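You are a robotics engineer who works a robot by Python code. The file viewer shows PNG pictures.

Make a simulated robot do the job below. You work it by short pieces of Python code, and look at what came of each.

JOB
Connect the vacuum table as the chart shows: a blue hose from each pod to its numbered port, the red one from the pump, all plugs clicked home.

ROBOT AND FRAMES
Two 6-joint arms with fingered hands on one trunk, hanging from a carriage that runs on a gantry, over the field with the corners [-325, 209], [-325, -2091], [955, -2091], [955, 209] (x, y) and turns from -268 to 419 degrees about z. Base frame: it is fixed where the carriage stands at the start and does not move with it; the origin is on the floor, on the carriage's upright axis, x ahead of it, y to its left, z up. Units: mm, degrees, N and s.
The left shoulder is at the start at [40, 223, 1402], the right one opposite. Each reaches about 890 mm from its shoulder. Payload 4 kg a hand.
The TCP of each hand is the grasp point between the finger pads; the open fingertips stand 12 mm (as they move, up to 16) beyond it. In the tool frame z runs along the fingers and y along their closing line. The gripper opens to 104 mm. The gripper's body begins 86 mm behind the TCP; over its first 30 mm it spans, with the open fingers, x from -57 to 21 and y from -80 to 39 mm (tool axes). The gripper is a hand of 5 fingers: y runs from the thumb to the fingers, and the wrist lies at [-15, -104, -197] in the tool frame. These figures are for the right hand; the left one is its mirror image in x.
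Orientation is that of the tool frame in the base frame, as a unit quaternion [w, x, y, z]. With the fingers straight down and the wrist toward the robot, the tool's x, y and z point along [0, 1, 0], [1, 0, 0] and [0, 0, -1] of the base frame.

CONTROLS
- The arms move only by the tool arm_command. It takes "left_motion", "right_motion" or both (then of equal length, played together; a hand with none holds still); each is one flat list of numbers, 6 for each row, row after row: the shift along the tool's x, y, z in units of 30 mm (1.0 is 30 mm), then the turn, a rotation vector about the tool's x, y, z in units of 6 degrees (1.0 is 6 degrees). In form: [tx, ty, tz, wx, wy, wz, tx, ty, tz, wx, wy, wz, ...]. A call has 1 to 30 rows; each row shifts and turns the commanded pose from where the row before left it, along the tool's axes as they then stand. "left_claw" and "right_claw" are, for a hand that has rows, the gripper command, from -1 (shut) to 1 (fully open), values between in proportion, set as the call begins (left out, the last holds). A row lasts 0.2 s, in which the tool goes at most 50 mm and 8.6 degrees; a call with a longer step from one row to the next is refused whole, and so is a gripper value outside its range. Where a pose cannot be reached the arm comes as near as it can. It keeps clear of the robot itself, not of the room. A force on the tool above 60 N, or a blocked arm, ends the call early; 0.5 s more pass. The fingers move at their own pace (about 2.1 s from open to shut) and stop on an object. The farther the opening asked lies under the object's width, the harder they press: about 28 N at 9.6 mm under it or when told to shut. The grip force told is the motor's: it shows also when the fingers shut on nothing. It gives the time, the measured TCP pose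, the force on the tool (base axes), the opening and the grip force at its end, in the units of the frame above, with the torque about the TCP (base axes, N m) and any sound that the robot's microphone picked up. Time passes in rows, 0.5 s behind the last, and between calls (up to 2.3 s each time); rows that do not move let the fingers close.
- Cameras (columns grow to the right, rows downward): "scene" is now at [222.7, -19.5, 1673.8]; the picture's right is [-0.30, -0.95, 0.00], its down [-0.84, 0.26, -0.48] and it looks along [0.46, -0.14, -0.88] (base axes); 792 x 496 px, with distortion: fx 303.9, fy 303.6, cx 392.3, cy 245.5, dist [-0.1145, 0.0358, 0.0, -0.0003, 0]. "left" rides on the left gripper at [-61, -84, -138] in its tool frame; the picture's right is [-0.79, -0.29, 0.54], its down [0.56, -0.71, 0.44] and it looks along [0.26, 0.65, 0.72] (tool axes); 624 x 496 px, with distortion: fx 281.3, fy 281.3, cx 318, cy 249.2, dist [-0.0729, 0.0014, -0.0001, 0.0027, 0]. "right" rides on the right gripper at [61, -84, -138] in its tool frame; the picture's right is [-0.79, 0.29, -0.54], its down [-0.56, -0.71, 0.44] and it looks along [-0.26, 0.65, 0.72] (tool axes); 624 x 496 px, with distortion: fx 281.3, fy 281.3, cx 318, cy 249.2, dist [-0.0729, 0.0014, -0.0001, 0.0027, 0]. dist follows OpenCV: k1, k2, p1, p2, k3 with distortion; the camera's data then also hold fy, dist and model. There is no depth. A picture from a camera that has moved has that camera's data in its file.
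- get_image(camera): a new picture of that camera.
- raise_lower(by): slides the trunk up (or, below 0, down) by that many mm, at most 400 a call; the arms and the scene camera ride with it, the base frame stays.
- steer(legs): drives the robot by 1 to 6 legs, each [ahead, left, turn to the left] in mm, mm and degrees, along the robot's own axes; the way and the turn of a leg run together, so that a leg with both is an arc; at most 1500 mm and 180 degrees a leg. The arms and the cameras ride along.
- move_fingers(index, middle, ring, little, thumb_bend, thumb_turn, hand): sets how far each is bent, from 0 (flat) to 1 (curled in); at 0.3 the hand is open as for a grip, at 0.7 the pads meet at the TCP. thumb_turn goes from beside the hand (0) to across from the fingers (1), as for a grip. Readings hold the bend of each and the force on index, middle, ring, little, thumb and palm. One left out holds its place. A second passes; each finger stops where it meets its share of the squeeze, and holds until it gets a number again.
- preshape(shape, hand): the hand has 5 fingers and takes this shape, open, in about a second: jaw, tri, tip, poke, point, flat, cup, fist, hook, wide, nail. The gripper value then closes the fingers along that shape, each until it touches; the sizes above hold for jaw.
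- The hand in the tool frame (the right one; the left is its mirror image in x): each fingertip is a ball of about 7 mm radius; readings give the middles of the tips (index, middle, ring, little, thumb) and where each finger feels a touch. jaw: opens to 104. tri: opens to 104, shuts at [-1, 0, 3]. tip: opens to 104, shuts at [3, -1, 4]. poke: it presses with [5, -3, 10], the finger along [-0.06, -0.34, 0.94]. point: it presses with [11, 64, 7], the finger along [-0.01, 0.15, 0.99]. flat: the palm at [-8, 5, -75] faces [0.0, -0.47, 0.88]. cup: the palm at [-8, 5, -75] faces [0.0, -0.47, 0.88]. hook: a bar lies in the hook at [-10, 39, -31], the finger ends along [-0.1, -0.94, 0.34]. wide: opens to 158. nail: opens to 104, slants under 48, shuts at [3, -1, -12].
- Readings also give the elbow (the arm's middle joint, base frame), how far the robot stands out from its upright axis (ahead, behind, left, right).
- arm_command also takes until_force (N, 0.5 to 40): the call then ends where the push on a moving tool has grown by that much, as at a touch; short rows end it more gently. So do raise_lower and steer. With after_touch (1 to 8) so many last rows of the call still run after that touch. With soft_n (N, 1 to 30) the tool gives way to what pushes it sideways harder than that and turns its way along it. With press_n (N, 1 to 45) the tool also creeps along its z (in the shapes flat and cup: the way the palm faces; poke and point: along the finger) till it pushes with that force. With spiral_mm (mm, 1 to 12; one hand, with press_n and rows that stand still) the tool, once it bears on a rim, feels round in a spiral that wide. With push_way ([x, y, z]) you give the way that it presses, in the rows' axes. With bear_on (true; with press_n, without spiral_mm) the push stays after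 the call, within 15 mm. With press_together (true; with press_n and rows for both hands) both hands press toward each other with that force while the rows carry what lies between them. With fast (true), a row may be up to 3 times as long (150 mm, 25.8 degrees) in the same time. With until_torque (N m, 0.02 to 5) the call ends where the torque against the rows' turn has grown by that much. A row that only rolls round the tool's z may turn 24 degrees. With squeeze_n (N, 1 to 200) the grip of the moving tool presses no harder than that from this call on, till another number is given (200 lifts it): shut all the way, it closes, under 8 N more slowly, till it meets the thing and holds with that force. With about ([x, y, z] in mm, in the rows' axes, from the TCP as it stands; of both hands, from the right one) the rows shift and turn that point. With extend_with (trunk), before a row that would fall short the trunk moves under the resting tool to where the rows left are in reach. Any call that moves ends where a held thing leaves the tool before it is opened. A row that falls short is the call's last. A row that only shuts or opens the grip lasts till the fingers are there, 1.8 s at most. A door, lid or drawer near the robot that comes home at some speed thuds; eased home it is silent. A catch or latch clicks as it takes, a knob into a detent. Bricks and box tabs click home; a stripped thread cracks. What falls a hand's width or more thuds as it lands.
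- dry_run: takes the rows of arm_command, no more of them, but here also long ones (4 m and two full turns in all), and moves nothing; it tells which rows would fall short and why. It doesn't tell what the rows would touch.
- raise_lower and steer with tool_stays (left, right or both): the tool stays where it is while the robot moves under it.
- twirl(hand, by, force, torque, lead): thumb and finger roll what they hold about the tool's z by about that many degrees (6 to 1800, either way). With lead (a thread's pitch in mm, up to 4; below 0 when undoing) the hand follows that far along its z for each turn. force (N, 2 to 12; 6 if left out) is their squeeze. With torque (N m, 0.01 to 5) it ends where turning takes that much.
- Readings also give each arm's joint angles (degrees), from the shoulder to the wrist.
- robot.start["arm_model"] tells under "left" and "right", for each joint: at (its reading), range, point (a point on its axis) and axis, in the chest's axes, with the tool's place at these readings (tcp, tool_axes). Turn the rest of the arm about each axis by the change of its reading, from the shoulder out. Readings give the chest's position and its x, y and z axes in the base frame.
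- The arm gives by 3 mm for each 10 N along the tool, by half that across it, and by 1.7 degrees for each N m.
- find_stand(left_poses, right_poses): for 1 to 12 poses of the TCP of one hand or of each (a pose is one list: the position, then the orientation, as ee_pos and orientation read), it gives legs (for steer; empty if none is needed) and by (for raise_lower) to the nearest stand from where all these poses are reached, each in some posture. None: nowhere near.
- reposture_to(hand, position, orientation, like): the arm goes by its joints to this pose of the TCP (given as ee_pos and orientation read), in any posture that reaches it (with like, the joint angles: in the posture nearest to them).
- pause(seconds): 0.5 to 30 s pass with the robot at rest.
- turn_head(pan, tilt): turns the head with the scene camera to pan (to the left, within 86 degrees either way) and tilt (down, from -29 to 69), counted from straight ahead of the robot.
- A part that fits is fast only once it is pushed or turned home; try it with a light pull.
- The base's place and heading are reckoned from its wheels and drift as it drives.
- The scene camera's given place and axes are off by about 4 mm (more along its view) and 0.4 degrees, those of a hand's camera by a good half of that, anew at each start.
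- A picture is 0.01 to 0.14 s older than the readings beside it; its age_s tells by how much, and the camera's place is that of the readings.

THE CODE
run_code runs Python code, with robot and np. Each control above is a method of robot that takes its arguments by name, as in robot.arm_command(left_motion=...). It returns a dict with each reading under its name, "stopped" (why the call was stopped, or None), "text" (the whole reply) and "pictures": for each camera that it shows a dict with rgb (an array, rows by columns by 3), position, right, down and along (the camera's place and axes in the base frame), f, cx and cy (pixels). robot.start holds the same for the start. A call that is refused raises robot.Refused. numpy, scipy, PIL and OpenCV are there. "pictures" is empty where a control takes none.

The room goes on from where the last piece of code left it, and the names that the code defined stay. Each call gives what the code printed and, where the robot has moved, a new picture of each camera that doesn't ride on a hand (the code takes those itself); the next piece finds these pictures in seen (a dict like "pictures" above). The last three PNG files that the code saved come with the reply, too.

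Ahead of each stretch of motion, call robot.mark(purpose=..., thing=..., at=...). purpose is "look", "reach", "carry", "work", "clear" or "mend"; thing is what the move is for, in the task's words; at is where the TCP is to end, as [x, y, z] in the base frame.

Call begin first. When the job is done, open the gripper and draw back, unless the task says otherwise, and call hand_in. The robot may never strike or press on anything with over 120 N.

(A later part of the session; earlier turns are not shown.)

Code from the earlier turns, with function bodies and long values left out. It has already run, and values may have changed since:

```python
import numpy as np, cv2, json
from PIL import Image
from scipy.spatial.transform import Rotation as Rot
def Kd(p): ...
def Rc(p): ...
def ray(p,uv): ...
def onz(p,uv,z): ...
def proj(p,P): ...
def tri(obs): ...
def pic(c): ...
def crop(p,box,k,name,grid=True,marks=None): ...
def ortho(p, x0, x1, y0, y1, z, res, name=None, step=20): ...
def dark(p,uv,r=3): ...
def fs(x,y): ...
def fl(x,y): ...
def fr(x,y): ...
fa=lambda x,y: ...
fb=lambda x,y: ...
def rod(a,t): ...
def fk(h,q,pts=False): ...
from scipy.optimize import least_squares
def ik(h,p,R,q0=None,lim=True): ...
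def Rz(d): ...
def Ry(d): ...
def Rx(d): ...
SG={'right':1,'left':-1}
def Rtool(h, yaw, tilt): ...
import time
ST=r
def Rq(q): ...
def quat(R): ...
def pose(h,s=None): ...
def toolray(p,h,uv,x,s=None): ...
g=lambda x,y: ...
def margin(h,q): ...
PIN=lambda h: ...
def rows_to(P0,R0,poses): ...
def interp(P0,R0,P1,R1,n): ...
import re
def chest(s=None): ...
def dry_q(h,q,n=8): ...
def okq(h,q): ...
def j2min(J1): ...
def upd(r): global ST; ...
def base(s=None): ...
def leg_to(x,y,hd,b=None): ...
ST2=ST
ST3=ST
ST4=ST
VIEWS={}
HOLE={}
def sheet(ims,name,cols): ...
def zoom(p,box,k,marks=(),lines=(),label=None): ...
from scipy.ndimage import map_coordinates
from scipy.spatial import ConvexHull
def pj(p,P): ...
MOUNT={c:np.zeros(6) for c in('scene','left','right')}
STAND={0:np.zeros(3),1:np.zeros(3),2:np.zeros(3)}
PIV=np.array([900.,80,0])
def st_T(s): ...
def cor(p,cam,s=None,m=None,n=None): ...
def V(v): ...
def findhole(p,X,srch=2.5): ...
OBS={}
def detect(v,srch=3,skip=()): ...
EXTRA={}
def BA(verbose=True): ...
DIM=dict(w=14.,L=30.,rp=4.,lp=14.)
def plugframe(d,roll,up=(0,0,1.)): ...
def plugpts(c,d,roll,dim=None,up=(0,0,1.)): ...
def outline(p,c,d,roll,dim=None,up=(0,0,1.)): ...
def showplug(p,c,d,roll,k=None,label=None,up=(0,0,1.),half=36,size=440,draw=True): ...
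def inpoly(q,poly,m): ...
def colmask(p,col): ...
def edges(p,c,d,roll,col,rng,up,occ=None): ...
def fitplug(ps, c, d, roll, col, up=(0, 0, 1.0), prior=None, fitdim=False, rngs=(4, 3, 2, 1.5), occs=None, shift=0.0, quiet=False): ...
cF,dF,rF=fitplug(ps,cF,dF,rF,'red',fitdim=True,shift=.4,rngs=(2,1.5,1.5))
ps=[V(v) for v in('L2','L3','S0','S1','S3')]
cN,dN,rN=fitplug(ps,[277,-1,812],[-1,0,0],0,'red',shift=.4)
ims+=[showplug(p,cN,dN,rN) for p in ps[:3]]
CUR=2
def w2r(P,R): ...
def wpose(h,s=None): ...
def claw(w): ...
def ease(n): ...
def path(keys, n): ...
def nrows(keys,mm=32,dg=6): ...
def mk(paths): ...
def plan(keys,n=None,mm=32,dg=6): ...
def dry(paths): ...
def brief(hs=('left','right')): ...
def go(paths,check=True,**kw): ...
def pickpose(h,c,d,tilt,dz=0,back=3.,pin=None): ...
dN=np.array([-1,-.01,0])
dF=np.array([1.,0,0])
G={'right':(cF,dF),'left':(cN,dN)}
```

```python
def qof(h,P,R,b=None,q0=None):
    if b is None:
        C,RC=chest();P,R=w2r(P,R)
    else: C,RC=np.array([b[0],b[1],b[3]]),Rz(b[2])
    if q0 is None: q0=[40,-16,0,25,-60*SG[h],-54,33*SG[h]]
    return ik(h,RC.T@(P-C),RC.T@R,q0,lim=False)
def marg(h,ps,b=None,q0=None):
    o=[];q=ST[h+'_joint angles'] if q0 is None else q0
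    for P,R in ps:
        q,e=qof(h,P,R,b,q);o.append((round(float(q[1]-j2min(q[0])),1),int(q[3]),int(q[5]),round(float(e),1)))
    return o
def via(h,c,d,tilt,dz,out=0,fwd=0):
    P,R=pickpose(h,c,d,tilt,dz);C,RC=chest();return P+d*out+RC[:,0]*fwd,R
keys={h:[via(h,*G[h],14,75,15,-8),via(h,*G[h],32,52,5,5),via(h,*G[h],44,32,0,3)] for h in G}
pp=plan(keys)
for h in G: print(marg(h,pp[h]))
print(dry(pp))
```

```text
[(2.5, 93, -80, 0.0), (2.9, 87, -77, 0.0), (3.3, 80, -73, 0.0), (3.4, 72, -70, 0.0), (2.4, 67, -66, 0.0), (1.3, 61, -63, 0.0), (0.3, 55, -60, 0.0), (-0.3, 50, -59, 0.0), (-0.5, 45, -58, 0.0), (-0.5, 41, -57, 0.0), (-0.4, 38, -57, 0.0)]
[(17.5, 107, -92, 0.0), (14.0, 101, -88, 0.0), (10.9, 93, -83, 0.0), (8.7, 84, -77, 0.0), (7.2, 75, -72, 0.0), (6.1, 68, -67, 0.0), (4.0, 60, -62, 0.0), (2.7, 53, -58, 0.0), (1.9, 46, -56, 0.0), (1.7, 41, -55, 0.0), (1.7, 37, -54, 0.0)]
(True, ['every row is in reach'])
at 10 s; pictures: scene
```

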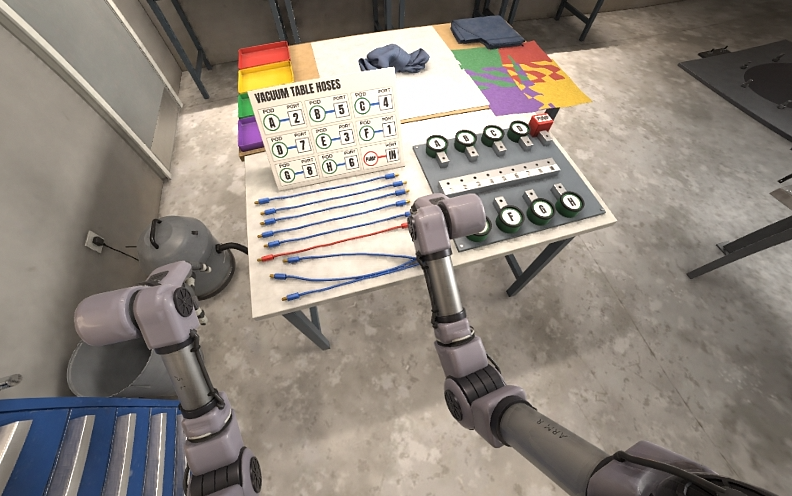

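```python
robot.mark(purpose='reach',thing='red hose plugs',at=[677,-6,844])
r=go(pp,left_claw=claw(28),right_claw=claw(28))
NV=4
def snap(cams=('scene','left','right')):
    global NV
    o=[]
    for c in cams:
        v=c[0].upper()+str(NV);VIEWS[v]=(pic(c),c,CUR);o.append(V(v))
    STS[NV]=ST;NV+=1;return o
STS={0:robot.start,1:ST2,2:ST3,3:ST4}
S,L,R_=snap()
print(ST['left_fingertips'],ST['right_fingertips'],ST['chest position'])
def both(name='a.png',k=1):
    im=np.hstack([L['rgb'],R_['rgb']]);Image.fromarray(im).resize((int(im.shape[1]*k),int(im.shape[0]*k)),Image.BICUBIC).save(name)
both('a.png',1.3)
sheet([showplug(L,cN,dN,0,size=640,half=50),showplug(R_,cF,dF,0,size=640,half=50)],'b.png',2)
crop(S,(220,150,480,340),5,'c.png')
```

```text
right err [-1.2 -0.2 -1.2] 0.4 deg
left err [ 2.3 -2.1 -0.2] 0.1 deg
>> left joints allow a turn about the tool's z of: [60.0, -30.0]
>> right joints allow a turn about the tool's z of: [30.0, -70.0]
right P [675.5  -2.6 848.8] F [-0.1, -0.7, -0.5] w 27.6 g 0.1 tips [7.0, 19.6, 3.5] [0.3, -21.8, 3.3] ff [0.0, 0.0, 0.1, 0.1, 0.1, 0.0] q [38.2, -18.1, 0.0, 37.7, -70.6, -57.1, 24.2]
left P [278.8  -2.  849.8] F [0.8, -0.7, 0.3] w 25.9 g 0.2 tips [-7.3, 20.6, 4.1] [-0.3, -22.5, 3.4] ff [0.0, 0.0, 0.1, 0.0, 0.0, 0.0] q [39.3, -16.7, 0.0, 36.6, -68.9, -54.9, 22.2]
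[[-7.3, 20.6, 4.1], [10.1, -3.8, -46.4], [26.2, -6.6, -55.0], [42.1, -10.5, -62.5], [-0.3, -22.5, 3.4]] [[7.0, 19.6, 3.5], [-9.4, -3.2, -47.0], [-26.0, -6.5, -54.7], [-41.8, -9.9, -61.1], [0.3, -21.8, 3.3]] [498.6, -680.2, 1283.1]
at 13 s; pictures: scene, a.png, b.png, c.png
```

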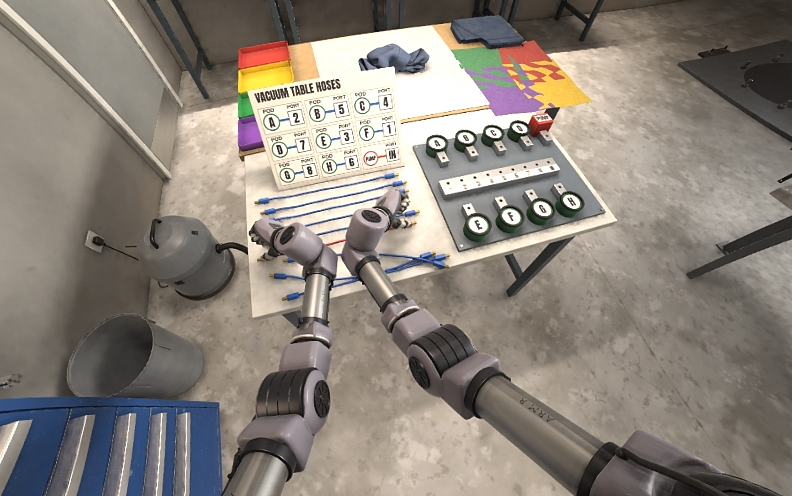

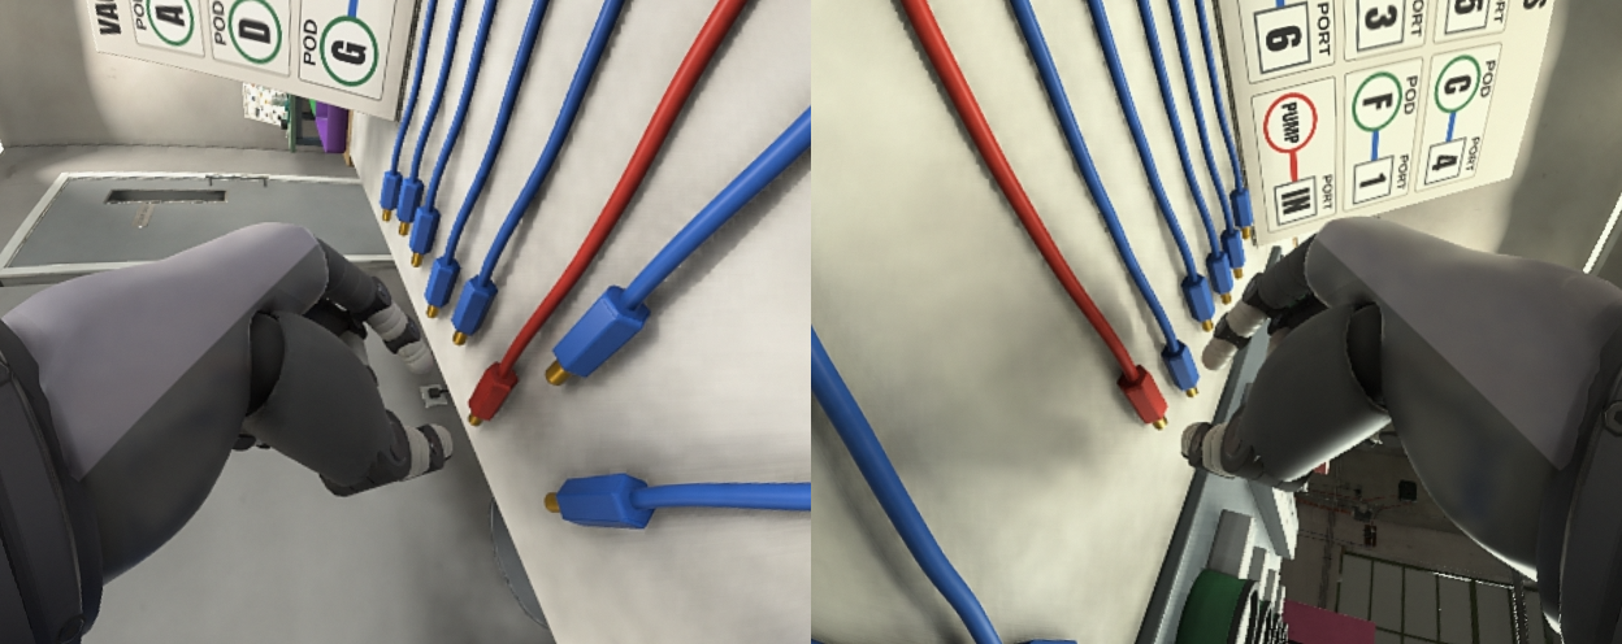

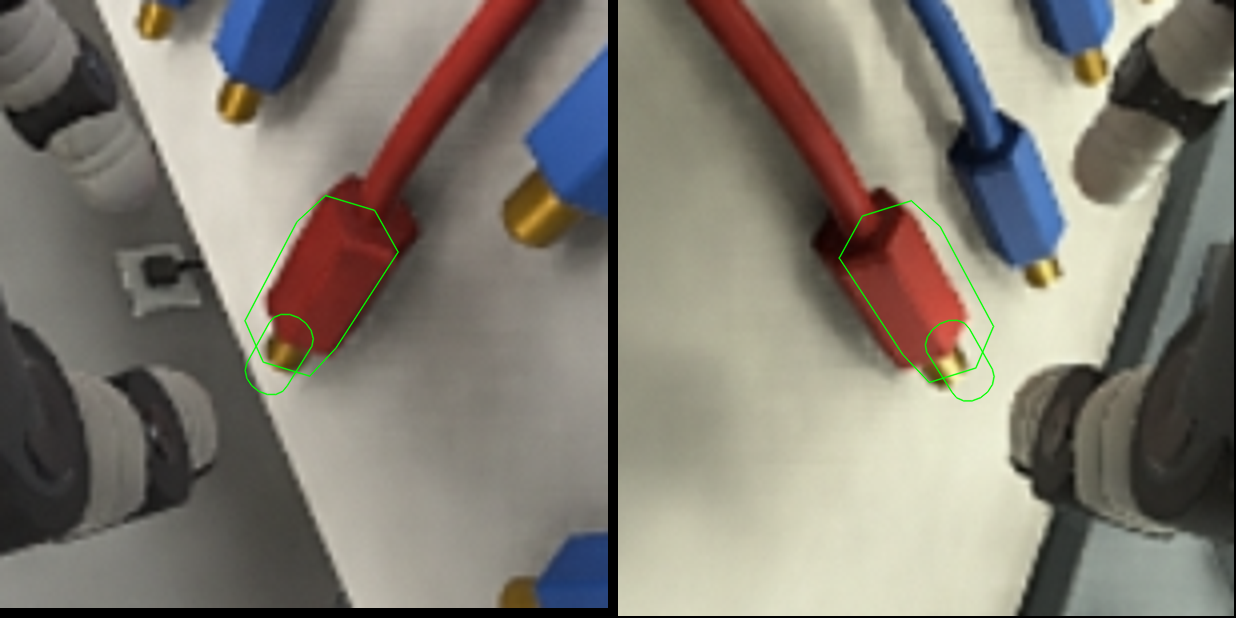

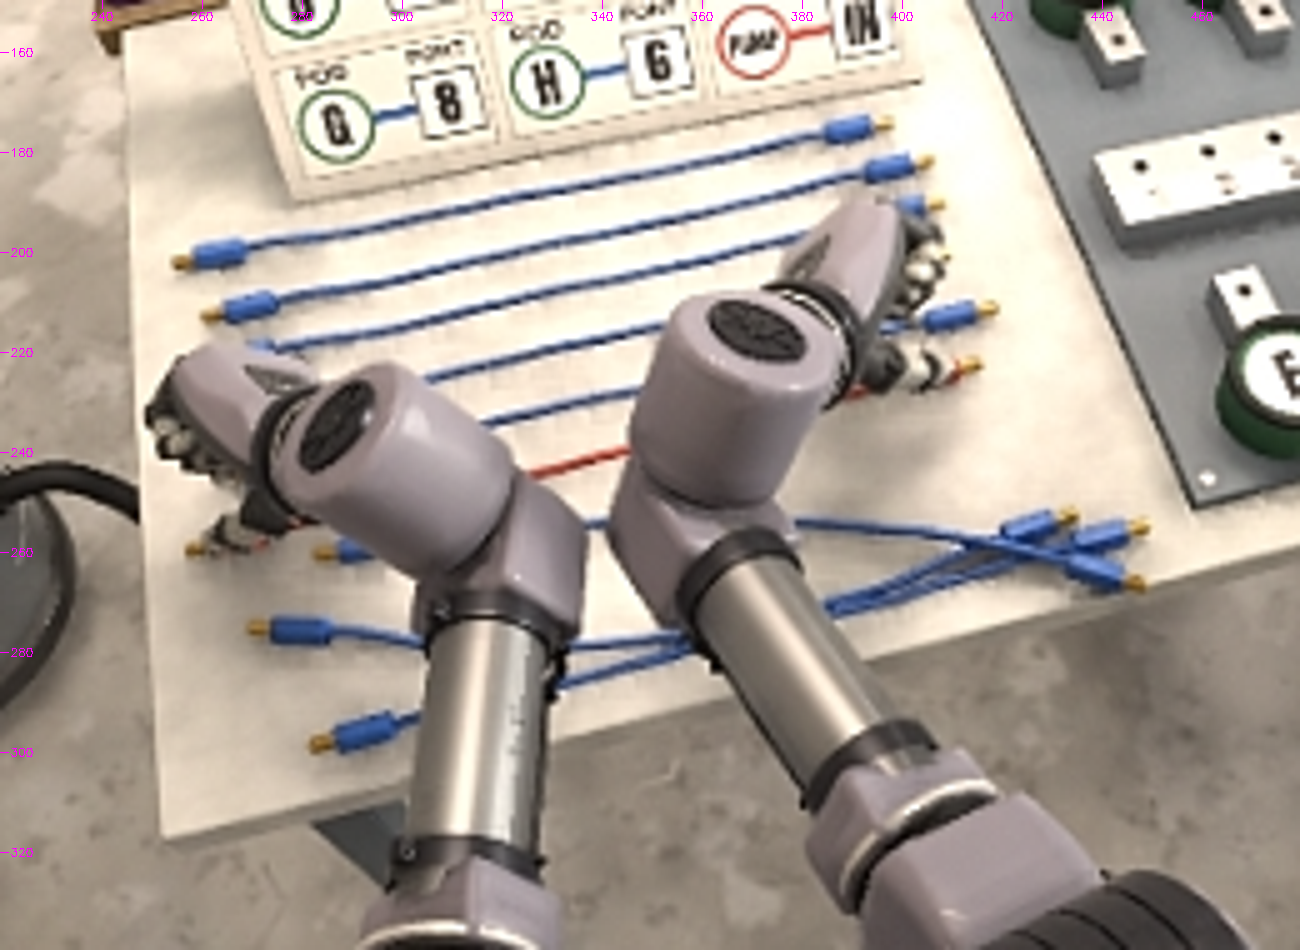

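```python
def dv(a): return np.array([np.cos(np.radians(a)),np.sin(np.radians(a)),0])
PL={}
for k,(x,y,a) in dict(b1F=(684,189,-2),b2F=(699,151,0),b3F=(696,115,-2),b4F=(685,75,0),b5F=(701,30,-2),c2F=(699,-115,4),c3F=(737,-132,0),c1F=(725,-150,-35),
   b1N=(275,203,178),b2N=(291,156,180),b3N=(288,119,179),b4N=(278,76,180),b5N=(293,37,179),c1N=(342,-28,172),c2N=(302,-68,160),c3N=(328,-135,180)).items():
    PL[k]=[np.array([x,y,811.]),dv(a),0.,'blue']
PL['rF']=[cF,dF,0.,'red'];PL['rN']=[cN,dN,0.,'red']
def visible(p,c,m=14):
    H,W=p['rgb'].shape[:2];d=c-p['position']
    if d@p['R'][:,2]<0.55*np.linalg.norm(d): return False
    uv=pj(p,c)[0];return m<uv[0]<W-m and m<uv[1]<H-m
def snapuv(p,c,d,roll,col,srch=6,up=(0,0,1.)):
    # coarse 2D search for the plug's body mask, then edge fit of a 2D shift
    b,pn=outline(p,c,d,roll,None,up);M=np.clip(colmask(p,col)/0.2,0,1);H,W=M.shape
    x0,y0=np.floor(b.min(0)-4).astype(int);x1,y1=np.ceil(b.max(0)+4).astype(int)
    T=np.zeros((y1-y0,x1-x0),'u1');cv2.fillPoly(T,[np.round((b-[x0,y0])*16).astype('i4')],255,cv2.LINE_AA,4);T=T/255.
    ring=cv2.dilate(T,np.ones((5,5)))-T;K=T/T.sum()-ring/ring.sum()
    Mp=np.pad(M,200);sub=Mp[y0+200-srch:y1+200+srch,x0+200-srch:x1+200+srch]
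    if sub.shape!=(K.shape[0]+2*srch,K.shape[1]+2*srch): return None
    cc=cv2.matchTemplate(sub.astype('f4'),K.astype('f4'),cv2.TM_CCORR);j,i=np.unravel_index(cc.argmax(),cc.shape)
    sh=np.array([i-srch,j-srch],float);sc=cc.max()
    if sc<0.5: return None
    z=(c-p['position'])@p['R'][:,2];c2=c+p['R']@np.r_[sh*z/p['f'],0]
    return c2,sc
def obsplug(v,k,srch=6):
    p=V(v);c,d,roll,col=PL[k]
    if not visible(p,c): return None
    s=snapuv(p,c,d,roll,col,srch)
    if s is None: return None
    c2=s[0];a=(c2-p['position']);a/=np.linalg.norm(a)
    c3,_,_=fitplug([p],c2,d,roll,col,prior=lambda cc,dd,rr:np.r_[(cc-c2)@a/2,(dd-d)/.01,(rr-roll)/1],rngs=(2,1.5),quiet=True)
    n=len(edges(p,c3,d,roll,col,1.5,(0,0,1.)));per=cv2.arcLength(outline(p,c3,d,roll)[0].astype('f4'),True)/1.5
    if n<0.6*per: return None
    return pj(p,c3)[0]
t0=time.time()
for k in PL:
    if k=='c1F': continue
    got=[]
    for v in VIEWS:
        o=obsplug(v,k,9 if v in('L4','R4') else 3)
        if o is not None: OBS[(v,k)]=o;got.append(v)
    if len(got)>2: EXTRA[k]=PL[k][0].copy()
    else:
        for v in got: OBS.pop((v,k))
    print(k,got)
print(detect('S4'),time.time()-t0)
BA();print({k:v.round(1).tolist() for k,v in EXTRA.items()})
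```

```text
b1F ['S0', 'L0', 'S1', 'L1', 'R1', 'S2', 'L2', 'R2', 'S3', 'R3', 'S4', 'R4']
b2F ['S0', 'L0', 'R0', 'S1', 'L1', 'R1', 'S2', 'L2', 'R2', 'S3', 'R3', 'S4', 'R4']
b3F ['S0', 'L0', 'R0', 'S1', 'L1', 'R1', 'S2', 'R2', 'S3', 'R3', 'R4']
b4F ['S0', 'L0', 'R0', 'S1', 'L1', 'R1', 'S2', 'R2', 'S3', 'R3', 'R4']
b5F ['S0', 'L0', 'R0', 'S1', 'L1', 'R1', 'R2', 'R3', 'S4', 'R4']
c2F ['R0', 'S1', 'R1', 'R2', 'R3']
c3F ['L0', 'R0', 'R1', 'R2']
b1N ['S0', 'S1', 'L1', 'S2', 'L2', 'R2', 'S3', 'L3', 'S4', 'L4']
b2N ['S0', 'S1', 'L1', 'S2', 'L2', 'R2', 'S3', 'L3', 'S4']
b3N ['S0', 'S1', 'L1', 'S2', 'L2', 'R2', 'S3', 'L3', 'L4']
b4N ['S0', 'S1', 'L1', 'S2', 'L2', 'R2', 'S3', 'L3', 'L4']
b5N ['S0', 'S1', 'S2', 'L2', 'S3', 'L3', 'L4']
c1N ['S0', 'S1', 'S2', 'L2', 'S3', 'L3', 'L4']
c2N ['S0', 'S1', 'S2', 'L2', 'S3', 'L3', 'S4', 'L4']
c3N ['S0', 'S1', 'S2', 'L2', 'S3', 'L3', 'S4']
rF ['S0', 'L0', 'R0', 'S1', 'L1', 'R1', 'S2', 'R2', 'R3', 'R4']
rN ['S0', 'S1', 'S2', 'L2', 'S3', 'L3', 'L4']
['1', '2', '3', '4', '5', '6', '7', '8', 'IN', 'A', 'B', 'C', 'D', 'E', 'F', 'G', 'H', 'P'] 37.166337728500366
scene [-1.03 -1.15 -0.34  0.18 -0.02 -0.17] +- [1.2  1.36 1.19 0.07 0.06 0.08]
left [ 0.93  0.11  2.52 -0.05  0.25  0.1 ] +- [0.74 0.92 0.9  0.07 0.06 0.08]
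right [ 0.74  2.73  1.91  0.15 -0.15  0.14] +- [0.71 0.89 0.89 0.06 0.06 0.07]
stand 1 [ 0.79 -1.49 -0.05] +- [0.5  0.77 0.05]
stand 2 [-0.21 -0.97 -0.06] +- [1.32 1.32 0.05]
{'1': [840.4, 83.9, 840.4], '2': [885.3, 84.0, 840.4], '3': [930.3, 84.0, 840.4], '4': [975.3, 84.0, 840.4], '5': [1020.2, 84.0, 840.4], '6': [1065.2, 84.1, 840.4], '7': [1110.2, 84.1, 840.4], '8': [1155.1, 84.1, 840.4], 'IN': [1200.1, 84.1, 840.4], 'A': [865.5, 187.9, 840.4], 'B': [970.4, 187.8, 840.4], 'C': [1075.2, 187.7, 840.4], 'D': [1180.1, 187.7, 840.4], 'E': [865.2, -19.9, 840.4], 'F': [970.2, -19.9, 840.4], 'G': [1075.2, -19.8, 840.4], 'H': [1180.2, -19.8, 840.4], 'P': [1265.1, 198.9, 840.4]} [1.36 0.79 0.57]
{'L0': (17, 0.08), 'L1': (14, 0.12), 'L2': (11, 0.22), 'L3': (9, 0.19), 'L4': (7, 0.06), 'R0': (23, 0.12), 'R1': (24, 0.1), 'R2': (18, 0.12), 'R3': (9, 0.22), 'R4': (6, 0.06), 'S0': (33, 0.13), 'S1': (34, 0.1), 'S2': (27, 0.13), 'S3': (30, 0.13), 'S4': (25, 0.1)}
{'b1F': [684.0, 187.9, 807.5], 'b2F': [700.2, 149.8, 807.2], 'b3F': [697.3, 114.4, 807.3], 'b4F': [687.0, 73.9, 807.3], 'b5F': [702.9, 29.2, 807.2], 'c2F': [702.9, -118.5, 804.8], 'c3F': [738.0, -134.6, 807.2], 'b1N': [277.0, 202.2, 806.6], 'b2N': [293.0, 154.9, 806.9], 'b3N': [290.3, 117.7, 807.0], 'b4N': [279.9, 74.5, 807.1], 'b5N': [294.9, 36.3, 806.9], 'c1N': [344.5, -30.0, 807.3], 'c2N': [303.6, -70.8, 807.4], 'c3N': [330.2, -137.5, 806.9], 'rF': [681.1, -7.2, 807.2], 'rN': [273.7, -4.4, 806.9]}
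at 13 s; pictures: none, as the robot has not moved
```

```python
for k in EXTRA: PL[k][0]=EXTRA[k].copy();PL[k][0][2]=807.1
S,L,R_=V('S4'),V('L4'),V('R4')
flat=lambda cc,dd,rr:[(cc[2]-807.1)/.3,dd[2]/.01,rr/2]
for k,p in(('rF',R_),('rN',L)):
    PL[k][:3]=fitplug([p,V('S0'),V('S1')],*PL[k],prior=flat,rngs=(2,1.5))
print(DIM)
PIN=lambda h:np.array([SG[h]*3.1,-1,3.5])
def pickpose(h,c,d,tilt,dz=0,back=3.,yc=0,rc=0):
    d=np.array([d[0],d[1],0]);d/=np.linalg.norm(d)
    yaw=np.degrees(np.arctan2(d[1],d[0]))+SG[h]*90
    R=Rz(yaw)@Ry(-rc)@Rz(-SG[h]*yc)@Rtool(h,0,-tilt)
    P=c-d*back-R@PIN(h);idx=P+R@np.array([SG[h]*6.6,17,3.6])
    P[2]+=807.6-idx[2]+dz
    return P,R
G={'right':tuple(PL['rF'][:2]),'left':tuple(PL['rN'][:2])}
for tl,yc,rc in[(48,0,0),(48,0,4),(48,3,0),(46,4,4),(48,3,3),(50,0,0),(46,0,5)]:
    ks={h:[pickpose(h,*G[h],tl,0,yc=yc,rc=rc)] for h in G};pp=plan(ks,n=5)
    P,R=ks['right'][0]
    print(tl,yc,rc,dry(pp)[0],marg('right',pp['right'])[-1],marg('left',pp['left'])[-1],'idx',(P+R@[6,13,3.6]).round(1),'th',(P+R@[.3,-15,3.4]).round(1),'wrist',(P+R@[-15,-104,-197]).round(0))
```

```text
c [681.06  -7.46 807.19] d [ 1. -0. -0.] roll -1 n [72, 21, 22] sd [0.3 0.2 0.2 0.3 0.3 0.8] rms 0.64 
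c [274.07  -4.34 807.05] d [-1.    0.   -0.01] roll 0 n [73, 20, 23] sd [0.3 0.1 0.2 0.3 0.3 0.7] rms 0.69 
{'w': 14.2, 'L': 28.4, 'rp': 4.1, 'lp': 13.6}
48 0 0 True (2.6, 22, -55, 0.0) (4.3, 21, -51, 0.0) idx [676.2   6.6 808. ] th [679.8 -21.5 812.4] wrist [ 541. -110.  958.]
48 0 4 True (1.8, 24, -54, 0.0) (3.5, 24, -50, 0.0) idx [676.2   6.7 807.8] th [679.8 -21.6 810.2] wrist [ 541. -120.  949.]
48 3 0 True (4.1, 14, -57, 0.0) (5.8, 13, -53, 0.0) idx [677.    6.6 808. ] th [679.1 -21.5 812.4] wrist [ 536. -103.  958.]
46 4 4 True (2.8, 20, -56, 0.0) (4.5, 19, -52, 0.0) idx [677.1   6.8 807.8] th [678.9 -21.7 810. ] wrist [ 539. -111.  954.]
48 3 3 True (3.2, 17, -56, 0.0) (4.9, 17, -53, 0.0) idx [677.    6.7 807.8] th [679.1 -21.6 810.7] wrist [ 536. -110.  952.]
50 0 0 True (3.1, 18, -56, 0.0) (4.7, 17, -52, 0.0) idx [676.3   6.5 808.1] th [679.7 -21.5 812.6] wrist [ 536. -110.  953.]
46 0 5 True (1.3, 28, -52, 0.0) (3.0, 28, -49, 0.0) idx [676.2   6.7 807.7] th [679.9 -21.6 809.5] wrist [ 546. -123.  951.]
at 13 s; pictures: scene
```

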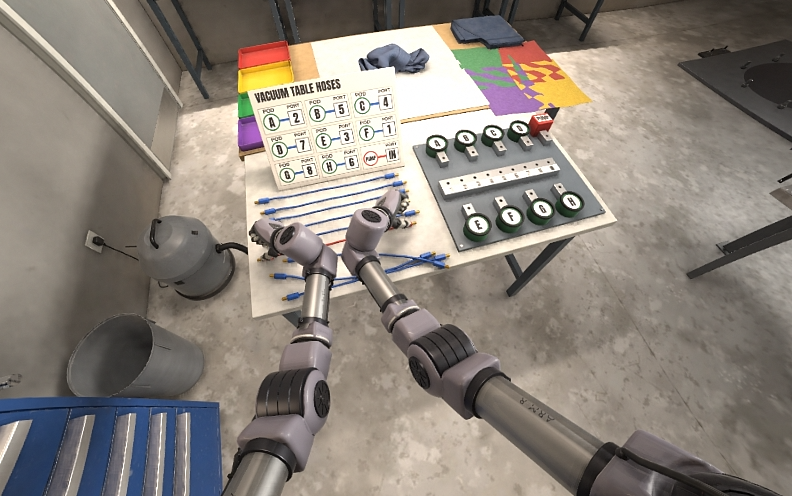

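```python
PK=dict(tilt=47,yc=3,rc=5)
robot.mark(purpose='reach',thing='red hose plugs',at=[678,-6,814])
pp=plan({h:[pickpose(h,*G[h],dz=14,**PK),pickpose(h,*G[h],dz=3,**PK)] for h in G},n=6)
r=go(pp,until_force=6)
S,L,R_=snap()
def tipsw(h):
    P,R=wpose(h);T=np.array(ST[h+'_fingertips']);return P+R@T[0],P+R@T[4]
def tipmarks(p,h): return pj(p,np.array(tipsw(h)))
def showp(p,h,c,d,roll,size=640,half=45,up=(0,0,1.),draw=True):
    uv=pj(p,c+d*5)[0];r=int(half*p['f']/((c-p['position'])@p['R'][:,2]));k=max(2,int(size/2/r))
    return zoom(p,(uv[0]-r,uv[1]-r,uv[0]+r,uv[1]+r),k,lines=outline(p,c,d,roll,None,up) if draw else (),marks=tipmarks(p,h) if draw else ())
sheet([showp(L,'left',*PL['rN'][:3]),showp(R_,'right',*PL['rF'][:3])],'b.png',2)
both('a.png',1.3)
for h in G: print(h,tipsw(h))
```

```text
right err [ 0.3 -1.2  0.9] 0.2 deg
left err [-2.8  0.2 -1.9] 0.1 deg
>> left joints allow a turn about the tool's z of: [60.0, -10.0]
>> right joints allow a turn about the tool's z of: [10.0, -60.0]
right P [678.   -8.  817.3] F [-0.2, -0.1, 0.7] w 27.6 g 0.1 tips [7.0, 19.6, 3.5] [0.3, -21.8, 3.3] ff [0.1, 0.0, 0.0, 0.0, 0.0, 0.0] q [40.5, -16.5, 0.0, 23.9, -83.0, -55.7, 43.4]
left P [274.7  -3.5 814.5] F [0.0, 0.1, -0.7] w 25.9 g 0.0 tips [-7.0, 20.3, 4.1] [-0.3, -22.5, 3.4] ff [0.0, 0.0, 0.0, 0.0, 0.0, 0.0] q [42.2, -14.9, 0.0, 21.0, -83.5, -52.0, 44.0]
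right (array([676.84,  12.22, 811.51]), array([679.05, -29.64, 812.96]))
left (array([275.44,  17.44, 808.36]), array([273.57, -25.81, 810.03]))
at 15 s; pictures: scene, b.png, a.png
```

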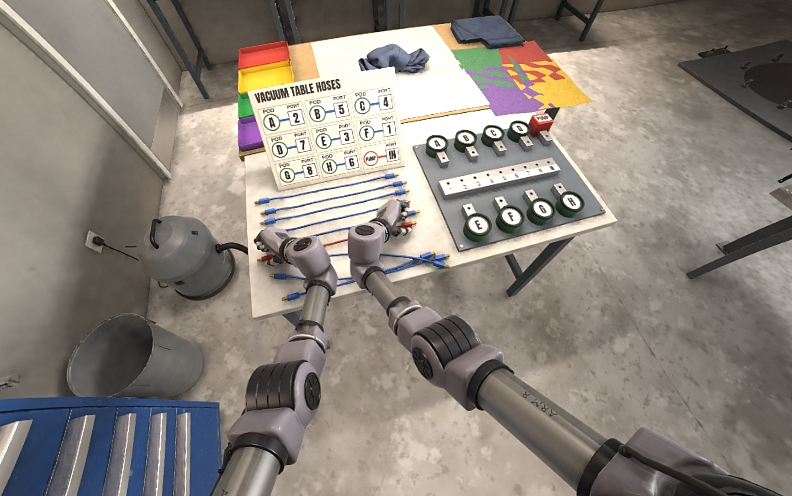

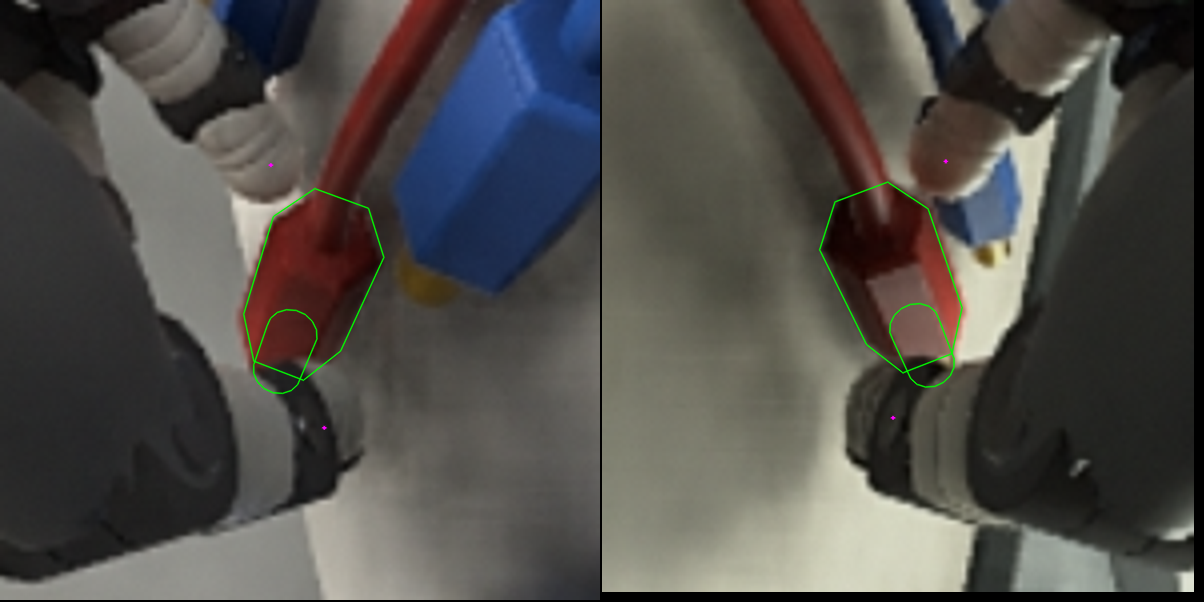

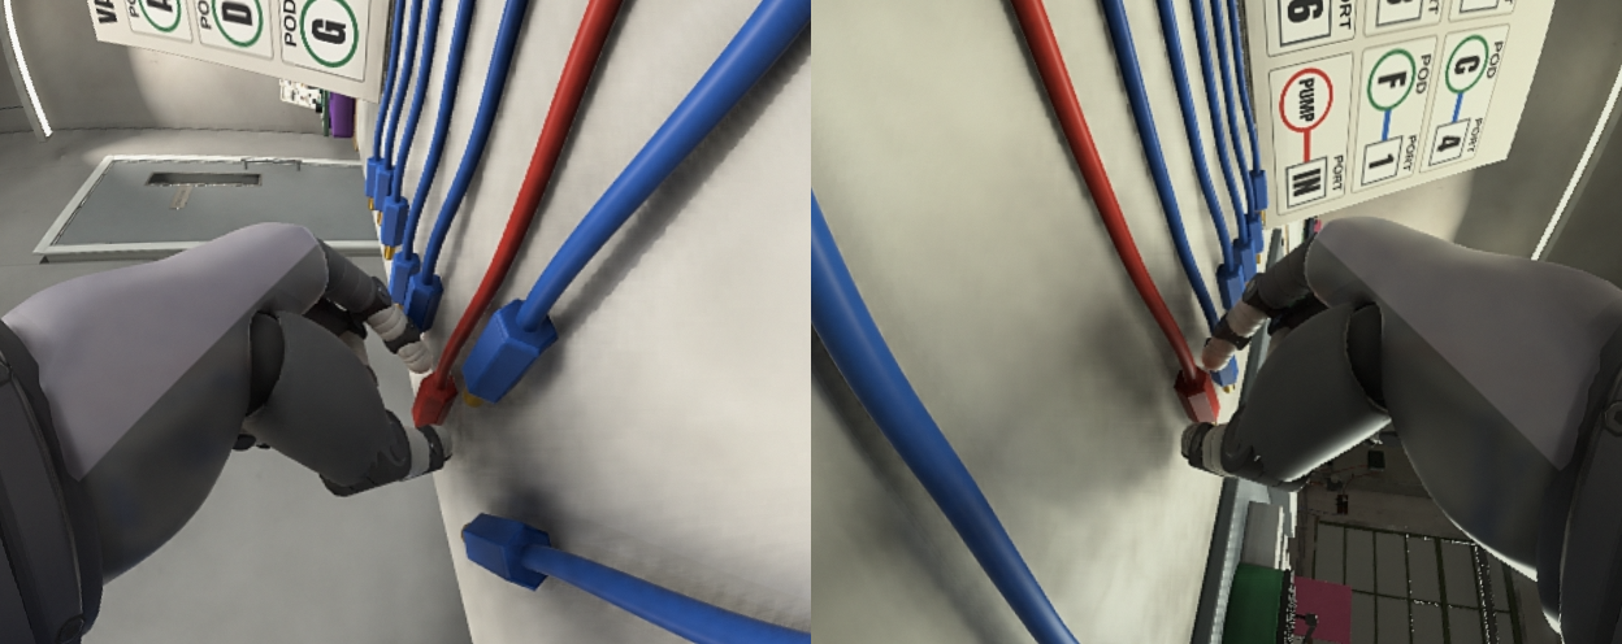

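```python
pp=plan({h:[pickpose(h,*G[h],dz=0,**PK)] for h in G},n=2)
r=go(pp,until_force=4)
for h in G: print(h,tipsw(h))
def still(n=1): return [0.]*(6*n)
ok=all(tipsw(h)[0][2]<809.2 for h in G)
if ok:
    r=upd(robot.arm_command(left_motion=still(1),right_motion=still(1),left_claw=-1,right_claw=-1));brief()
    for h in G: print(h,tipsw(h))
S,L,R_=snap()
sheet([showp(L,'left',*PL['rN'][:3]),showp(R_,'right',*PL['rF'][:3])],'b.png',2)
print(r['text'])
```

```text
right err [-0.4  1.7  1.6] 0.2 deg
left err [ 1.5 -0.2  0.6] 0.2 deg
>> left joints allow a turn about the tool's z of: [60.0, -10.0]
>> right joints allow a turn about the tool's z of: [10.0, -60.0]
right P [677.3  -5.1 815. ] F [0.8, -0.6, 1.8] w 27.7 g 0.1 tips [7.0, 19.6, 3.5] [0.3, -21.8, 3.3] ff [2.0, 0.0, 0.0, 0.0, 0.1, 0.0] q [41.8, -16.3, 0.0, 21.0, -83.8, -55.5, 45.6]
left P [279.   -3.9 814. ] F [-0.5, -0.6, 1.2] w 25.9 g 0.0 tips [-7.0, 20.3, 4.1] [-0.3, -22.5, 3.4] ff [1.2, 0.0, 0.0, 0.1, 0.0, 0.1] q [42.5, -15.2, 0.0, 20.0, -84.0, -52.3, 44.8]
right (array([676.13,  15.13, 809.25]), array([678.37, -26.73, 810.62]))
left (array([279.78,  17.04, 807.88]), array([277.81, -26.21, 809.51]))
time_s: 15.8
left_ee_pos: [279.3, -3.6, 814.0]
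left_orientation: [-0.398, -0.04, 0.916, 0.03]
left_contact_force: [-0.5, -0.6, 1.2]
left_moment: [0.01, -0.02, 0.04]
left_gripper_width: 25.9
left_grasp_force: 0.0
left_shape: tip
left_bend: [0.6, 0.93, 0.95, 0.96, 0.6, 1.0]
left_finger forces: [1.2, 0.0, 0.0, 0.1, 0.0, 0.1]
left_fingertips: [[-7.0, 20.3, 4.1], [10.1, -3.8, -46.4], [26.2, -6.6, -55.0], [42.1, -10.5, -62.5], [-0.3, -22.5, 3.4]]
left_touch: [[-10.1, 21.0, 11.5], -, -, -, -]
left_joint angles: [42.5, -15.2, 0.0, 20.0, -84.0, -52.3, 44.8]
left_elbow: [354.5, -395.8, 1056.4]
right_ee_pos: [677.6, -4.4, 815.0]
right_orientation: [0.398, 0.041, 0.916, 0.03]
right_contact_force: [0.8, -0.6, 1.8]
right_moment: [0.06, 0.03, 0.01]
right_gripper_width: 27.7
right_grasp_force: 0.1
right_shape: tip
right_bend: [0.6, 0.93, 0.95, 0.96, 0.6, 1.0]
right_finger forces: [2.0, 0.0, 0.0, 0.0, 0.1, 0.0]
right_fingertips: [[7.0, 19.6, 3.5], [-9.4, -3.2, -47.0], [-26.0, -6.5, -54.7], [-41.8, -9.9, -61.1], [0.3, -21.8, 3.3]]
right_touch: [[11.7, 20.3, 11.8], -, -, -, -]
right_joint angles: [41.8, -16.3, 0.0, 21.0, -83.8, -55.5, 45.6]
right_elbow: [616.5, -398.5, 1057.7]
left joints allow a turn about the tool's z of: [60.0, -10.0]
right joints allow a turn about the tool's z of: [10.0, -60.0]
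trunk travel left (down, up): [-455.0, 345.0]
robot x, y, heading: [494.1, -680.7, 91.1]
stands out: [729.0, 94.0, 291.0, 292.0]
chest position: [498.7, -680.0, 1283.2]
chest axes: [[-0.0232, 0.9997, 0.0001], [-0.9997, -0.0232, -0.0001], [-0.0001, -0.0001, 1.0]]
head pan, tilt: [-17.3, 61.4]
at 16 s; pictures: scene, b.png
```

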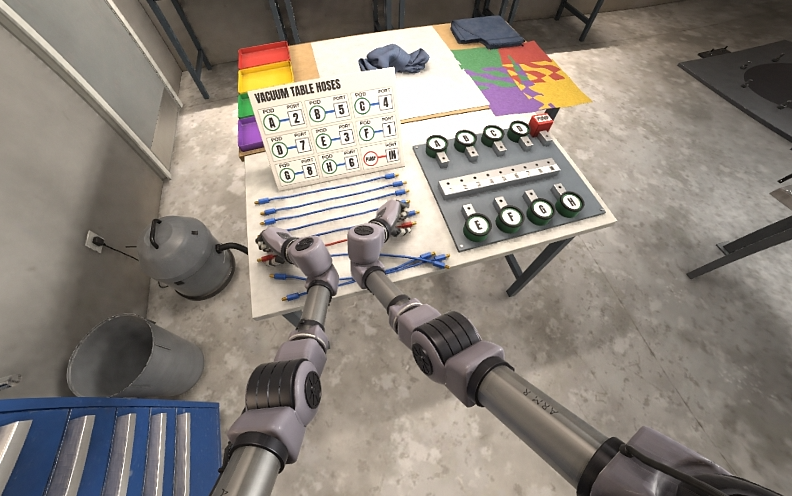

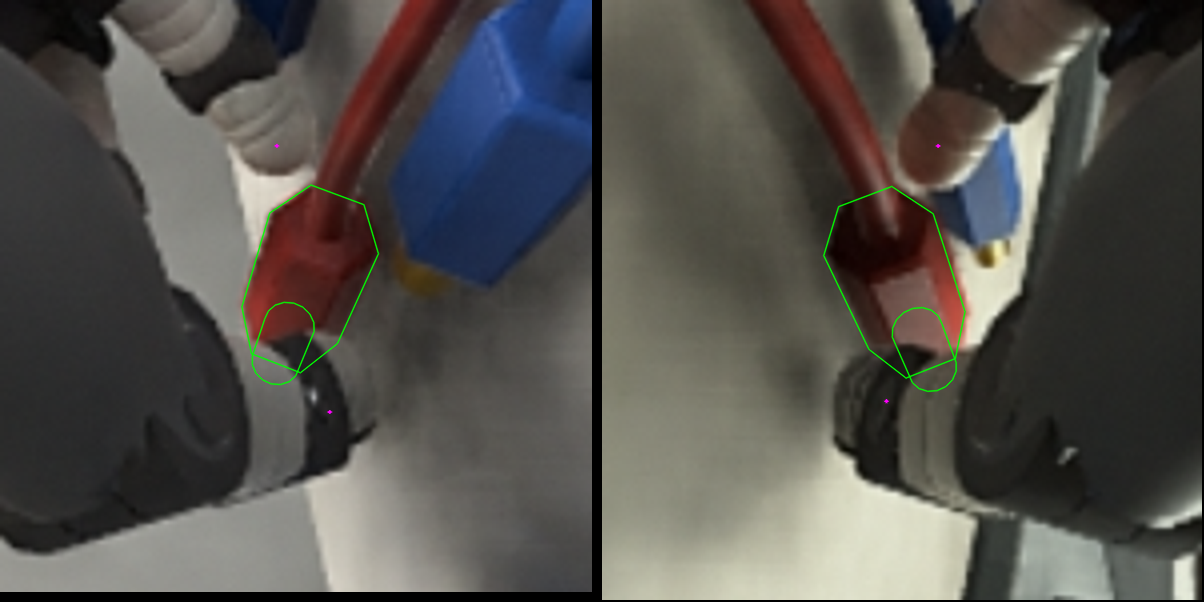

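```python
r=upd(robot.arm_command(left_motion=still(1),right_motion=still(1),left_claw=-1,right_claw=-1));brief()
for h in G: print(h,tipsw(h),ST.get(h+'_touch'),ST[h+'_moment'])
S,L,R_=snap()
sheet([showp(L,'left',*PL['rN'][:3]),showp(R_,'right',*PL['rF'][:3]),showp(L,'left',*PL['rN'][:3],draw=False),showp(R_,'right',*PL['rF'][:3],draw=False)],'b.png',2)
```

```text
left P [278.   -0.6 816.9] F [1.3, 0.7, 5.4] w 8.4 g 27.7 tips [-6.0, 4.1, 1.7] [5.7, -6.6, 0.2] ff [15.8, 0.1, 0.0, 0.0, 18.1, 0.1] q [42.7, -15.3, 0.0, 20.1, -84.0, -52.4, 44.7]
right P [677.2  -2.2 814.9] F [-1.4, 1.1, 4.4] w 8.2 g 27.9 tips [6.3, 6.6, 1.5] [-6.4, -3.9, 0.4] ff [21.4, 0.0, 0.1, 0.0, 21.5, 0.1] q [41.9, -16.4, 0.0, 20.9, -83.9, -55.5, 45.6]
right (array([674.35,   4.99, 809.9 ]), array([681.65,  -6.76, 818.91])) [[3.7, 5.4, 6.1], None, None, None, [-3.0, -4.8, 5.1]] [0.05, -0.02, -0.03]
left (array([280.63,   4.09, 811.75]), array([274.32,  -7.77, 820.31])) [[-4.9, 2.7, 3.4], None, None, None, [1.6, -4.7, 4.4]] [0.01, 0.02, 0.04]
at 18 s; pictures: scene, b.png
```

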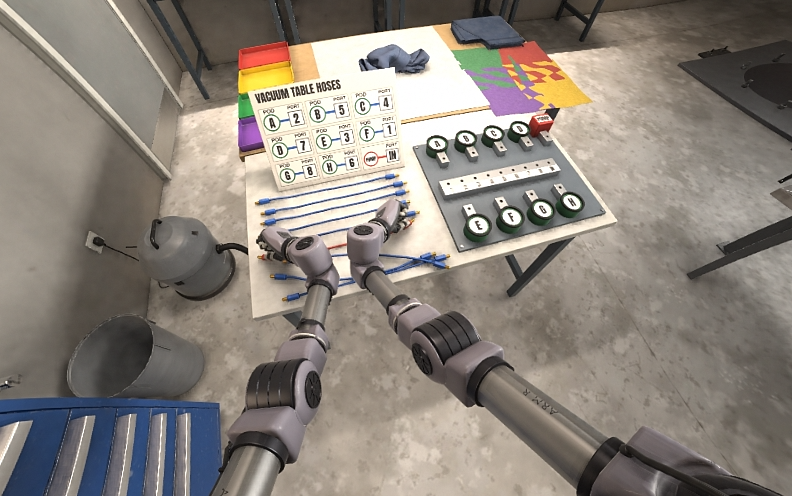

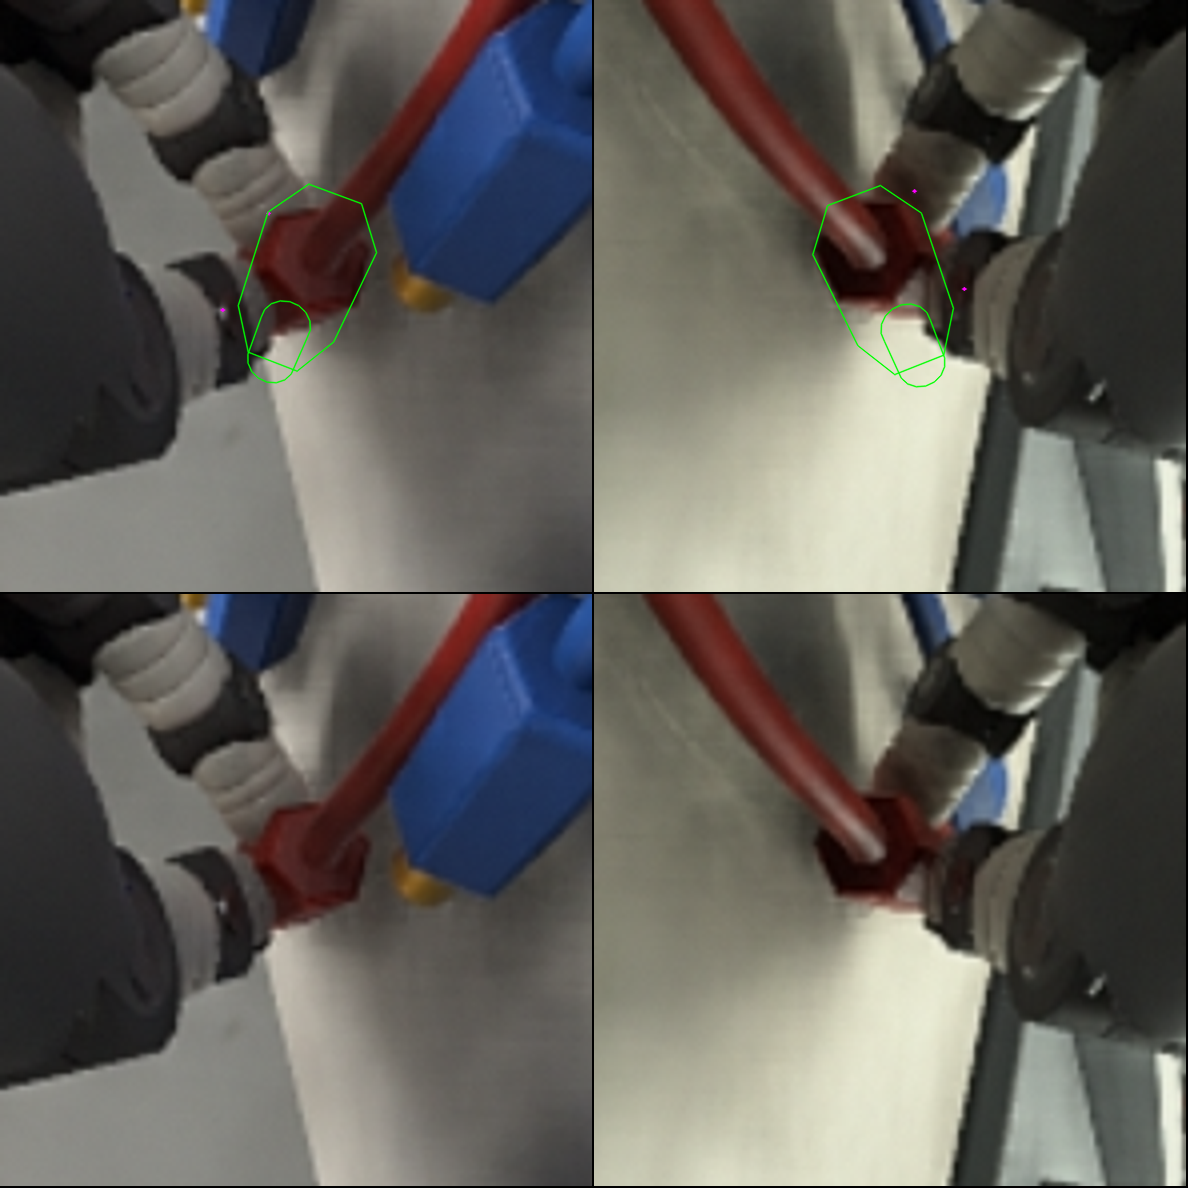

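```python
def toolpt(h,X):
    P,R=wpose(h);return R.T@(np.array(X)-P)
crop(S,(235,215,305,275),12,'a.png')
crop(S,(370,190,440,250),12,'c.png')
sheet([zoom(L,(290,250,380,340),8),zoom(R_,(255,250,345,340),8)],'b.png',2)
print(r['text'])
```

```text
time_s: 17.4
left_ee_pos: [278.3, -0.3, 816.9]
left_orientation: [-0.398, -0.042, 0.916, 0.031]
left_contact_force: [1.3, 0.7, 5.4]
left_mean force: [0.45, 0.36, 2.53]
left_moment: [0.01, 0.02, 0.04]
left_gripper_width: 8.4
left_grasp_force: 27.7
left_shape: tip
left_bend: [0.71, 0.97, 0.99, 0.99, 0.67, 1.0]
left_finger forces: [15.8, 0.1, 0.0, 0.0, 18.1, 0.1]
left_fingertips: [[-6.0, 4.1, 1.7], [9.7, -4.1, -53.4], [26.6, -7.6, -60.6], [42.8, -9.5, -66.0], [5.7, -6.6, 0.2]]
left_touch: [[-4.9, 2.7, 3.4], -, -, -, [1.6, -4.7, 4.4]]
left_joint angles: [42.7, -15.3, 0.0, 20.1, -84.0, -52.4, 44.7]
left_elbow: [358.4, -396.1, 1059.3]
right_ee_pos: [677.5, -1.5, 814.9]
right_orientation: [0.396, 0.042, 0.917, 0.03]
right_contact_force: [-1.4, 1.1, 4.4]
right_mean force: [-0.46, 1.06, 3.35]
right_moment: [0.05, -0.02, -0.03]
right_gripper_width: 8.2
right_grasp_force: 27.9
right_shape: tip
right_bend: [0.71, 0.96, 0.98, 0.99, 0.69, 1.0]
right_finger forces: [21.4, 0.0, 0.1, 0.0, 21.5, 0.1]
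right_fingertips: [[6.3, 6.6, 1.5], [-10.1, -3.1, -51.7], [-25.8, -7.1, -60.1], [-41.3, -10.2, -65.2], [-6.4, -3.9, 0.4]]
right_touch: [[3.7, 5.4, 6.1], -, -, -, [-3.0, -4.8, 5.1]]
right_joint angles: [41.9, -16.4, 0.0, 20.9, -83.9, -55.5, 45.6]
right_elbow: [616.2, -394.6, 1058.1]
left joints allow a turn about the tool's z of: [60.0, -10.0]
right joints allow a turn about the tool's z of: [10.0, -60.0]
trunk travel left (down, up): [-455.0, 345.0]
robot x, y, heading: [494.0, -680.7, 91.1]
stands out: [724.0, 94.0, 291.0, 292.0]
chest position: [496.5, -680.7, 1282.7]
chest axes: [[-0.0233, 0.9997, 0.001], [-0.9997, -0.0233, 0.0001], [0.0001, -0.001, 1.0]]
head pan, tilt: [-17.3, 61.4]
at 18 s; pictures: a.png, c.png, b.png
```

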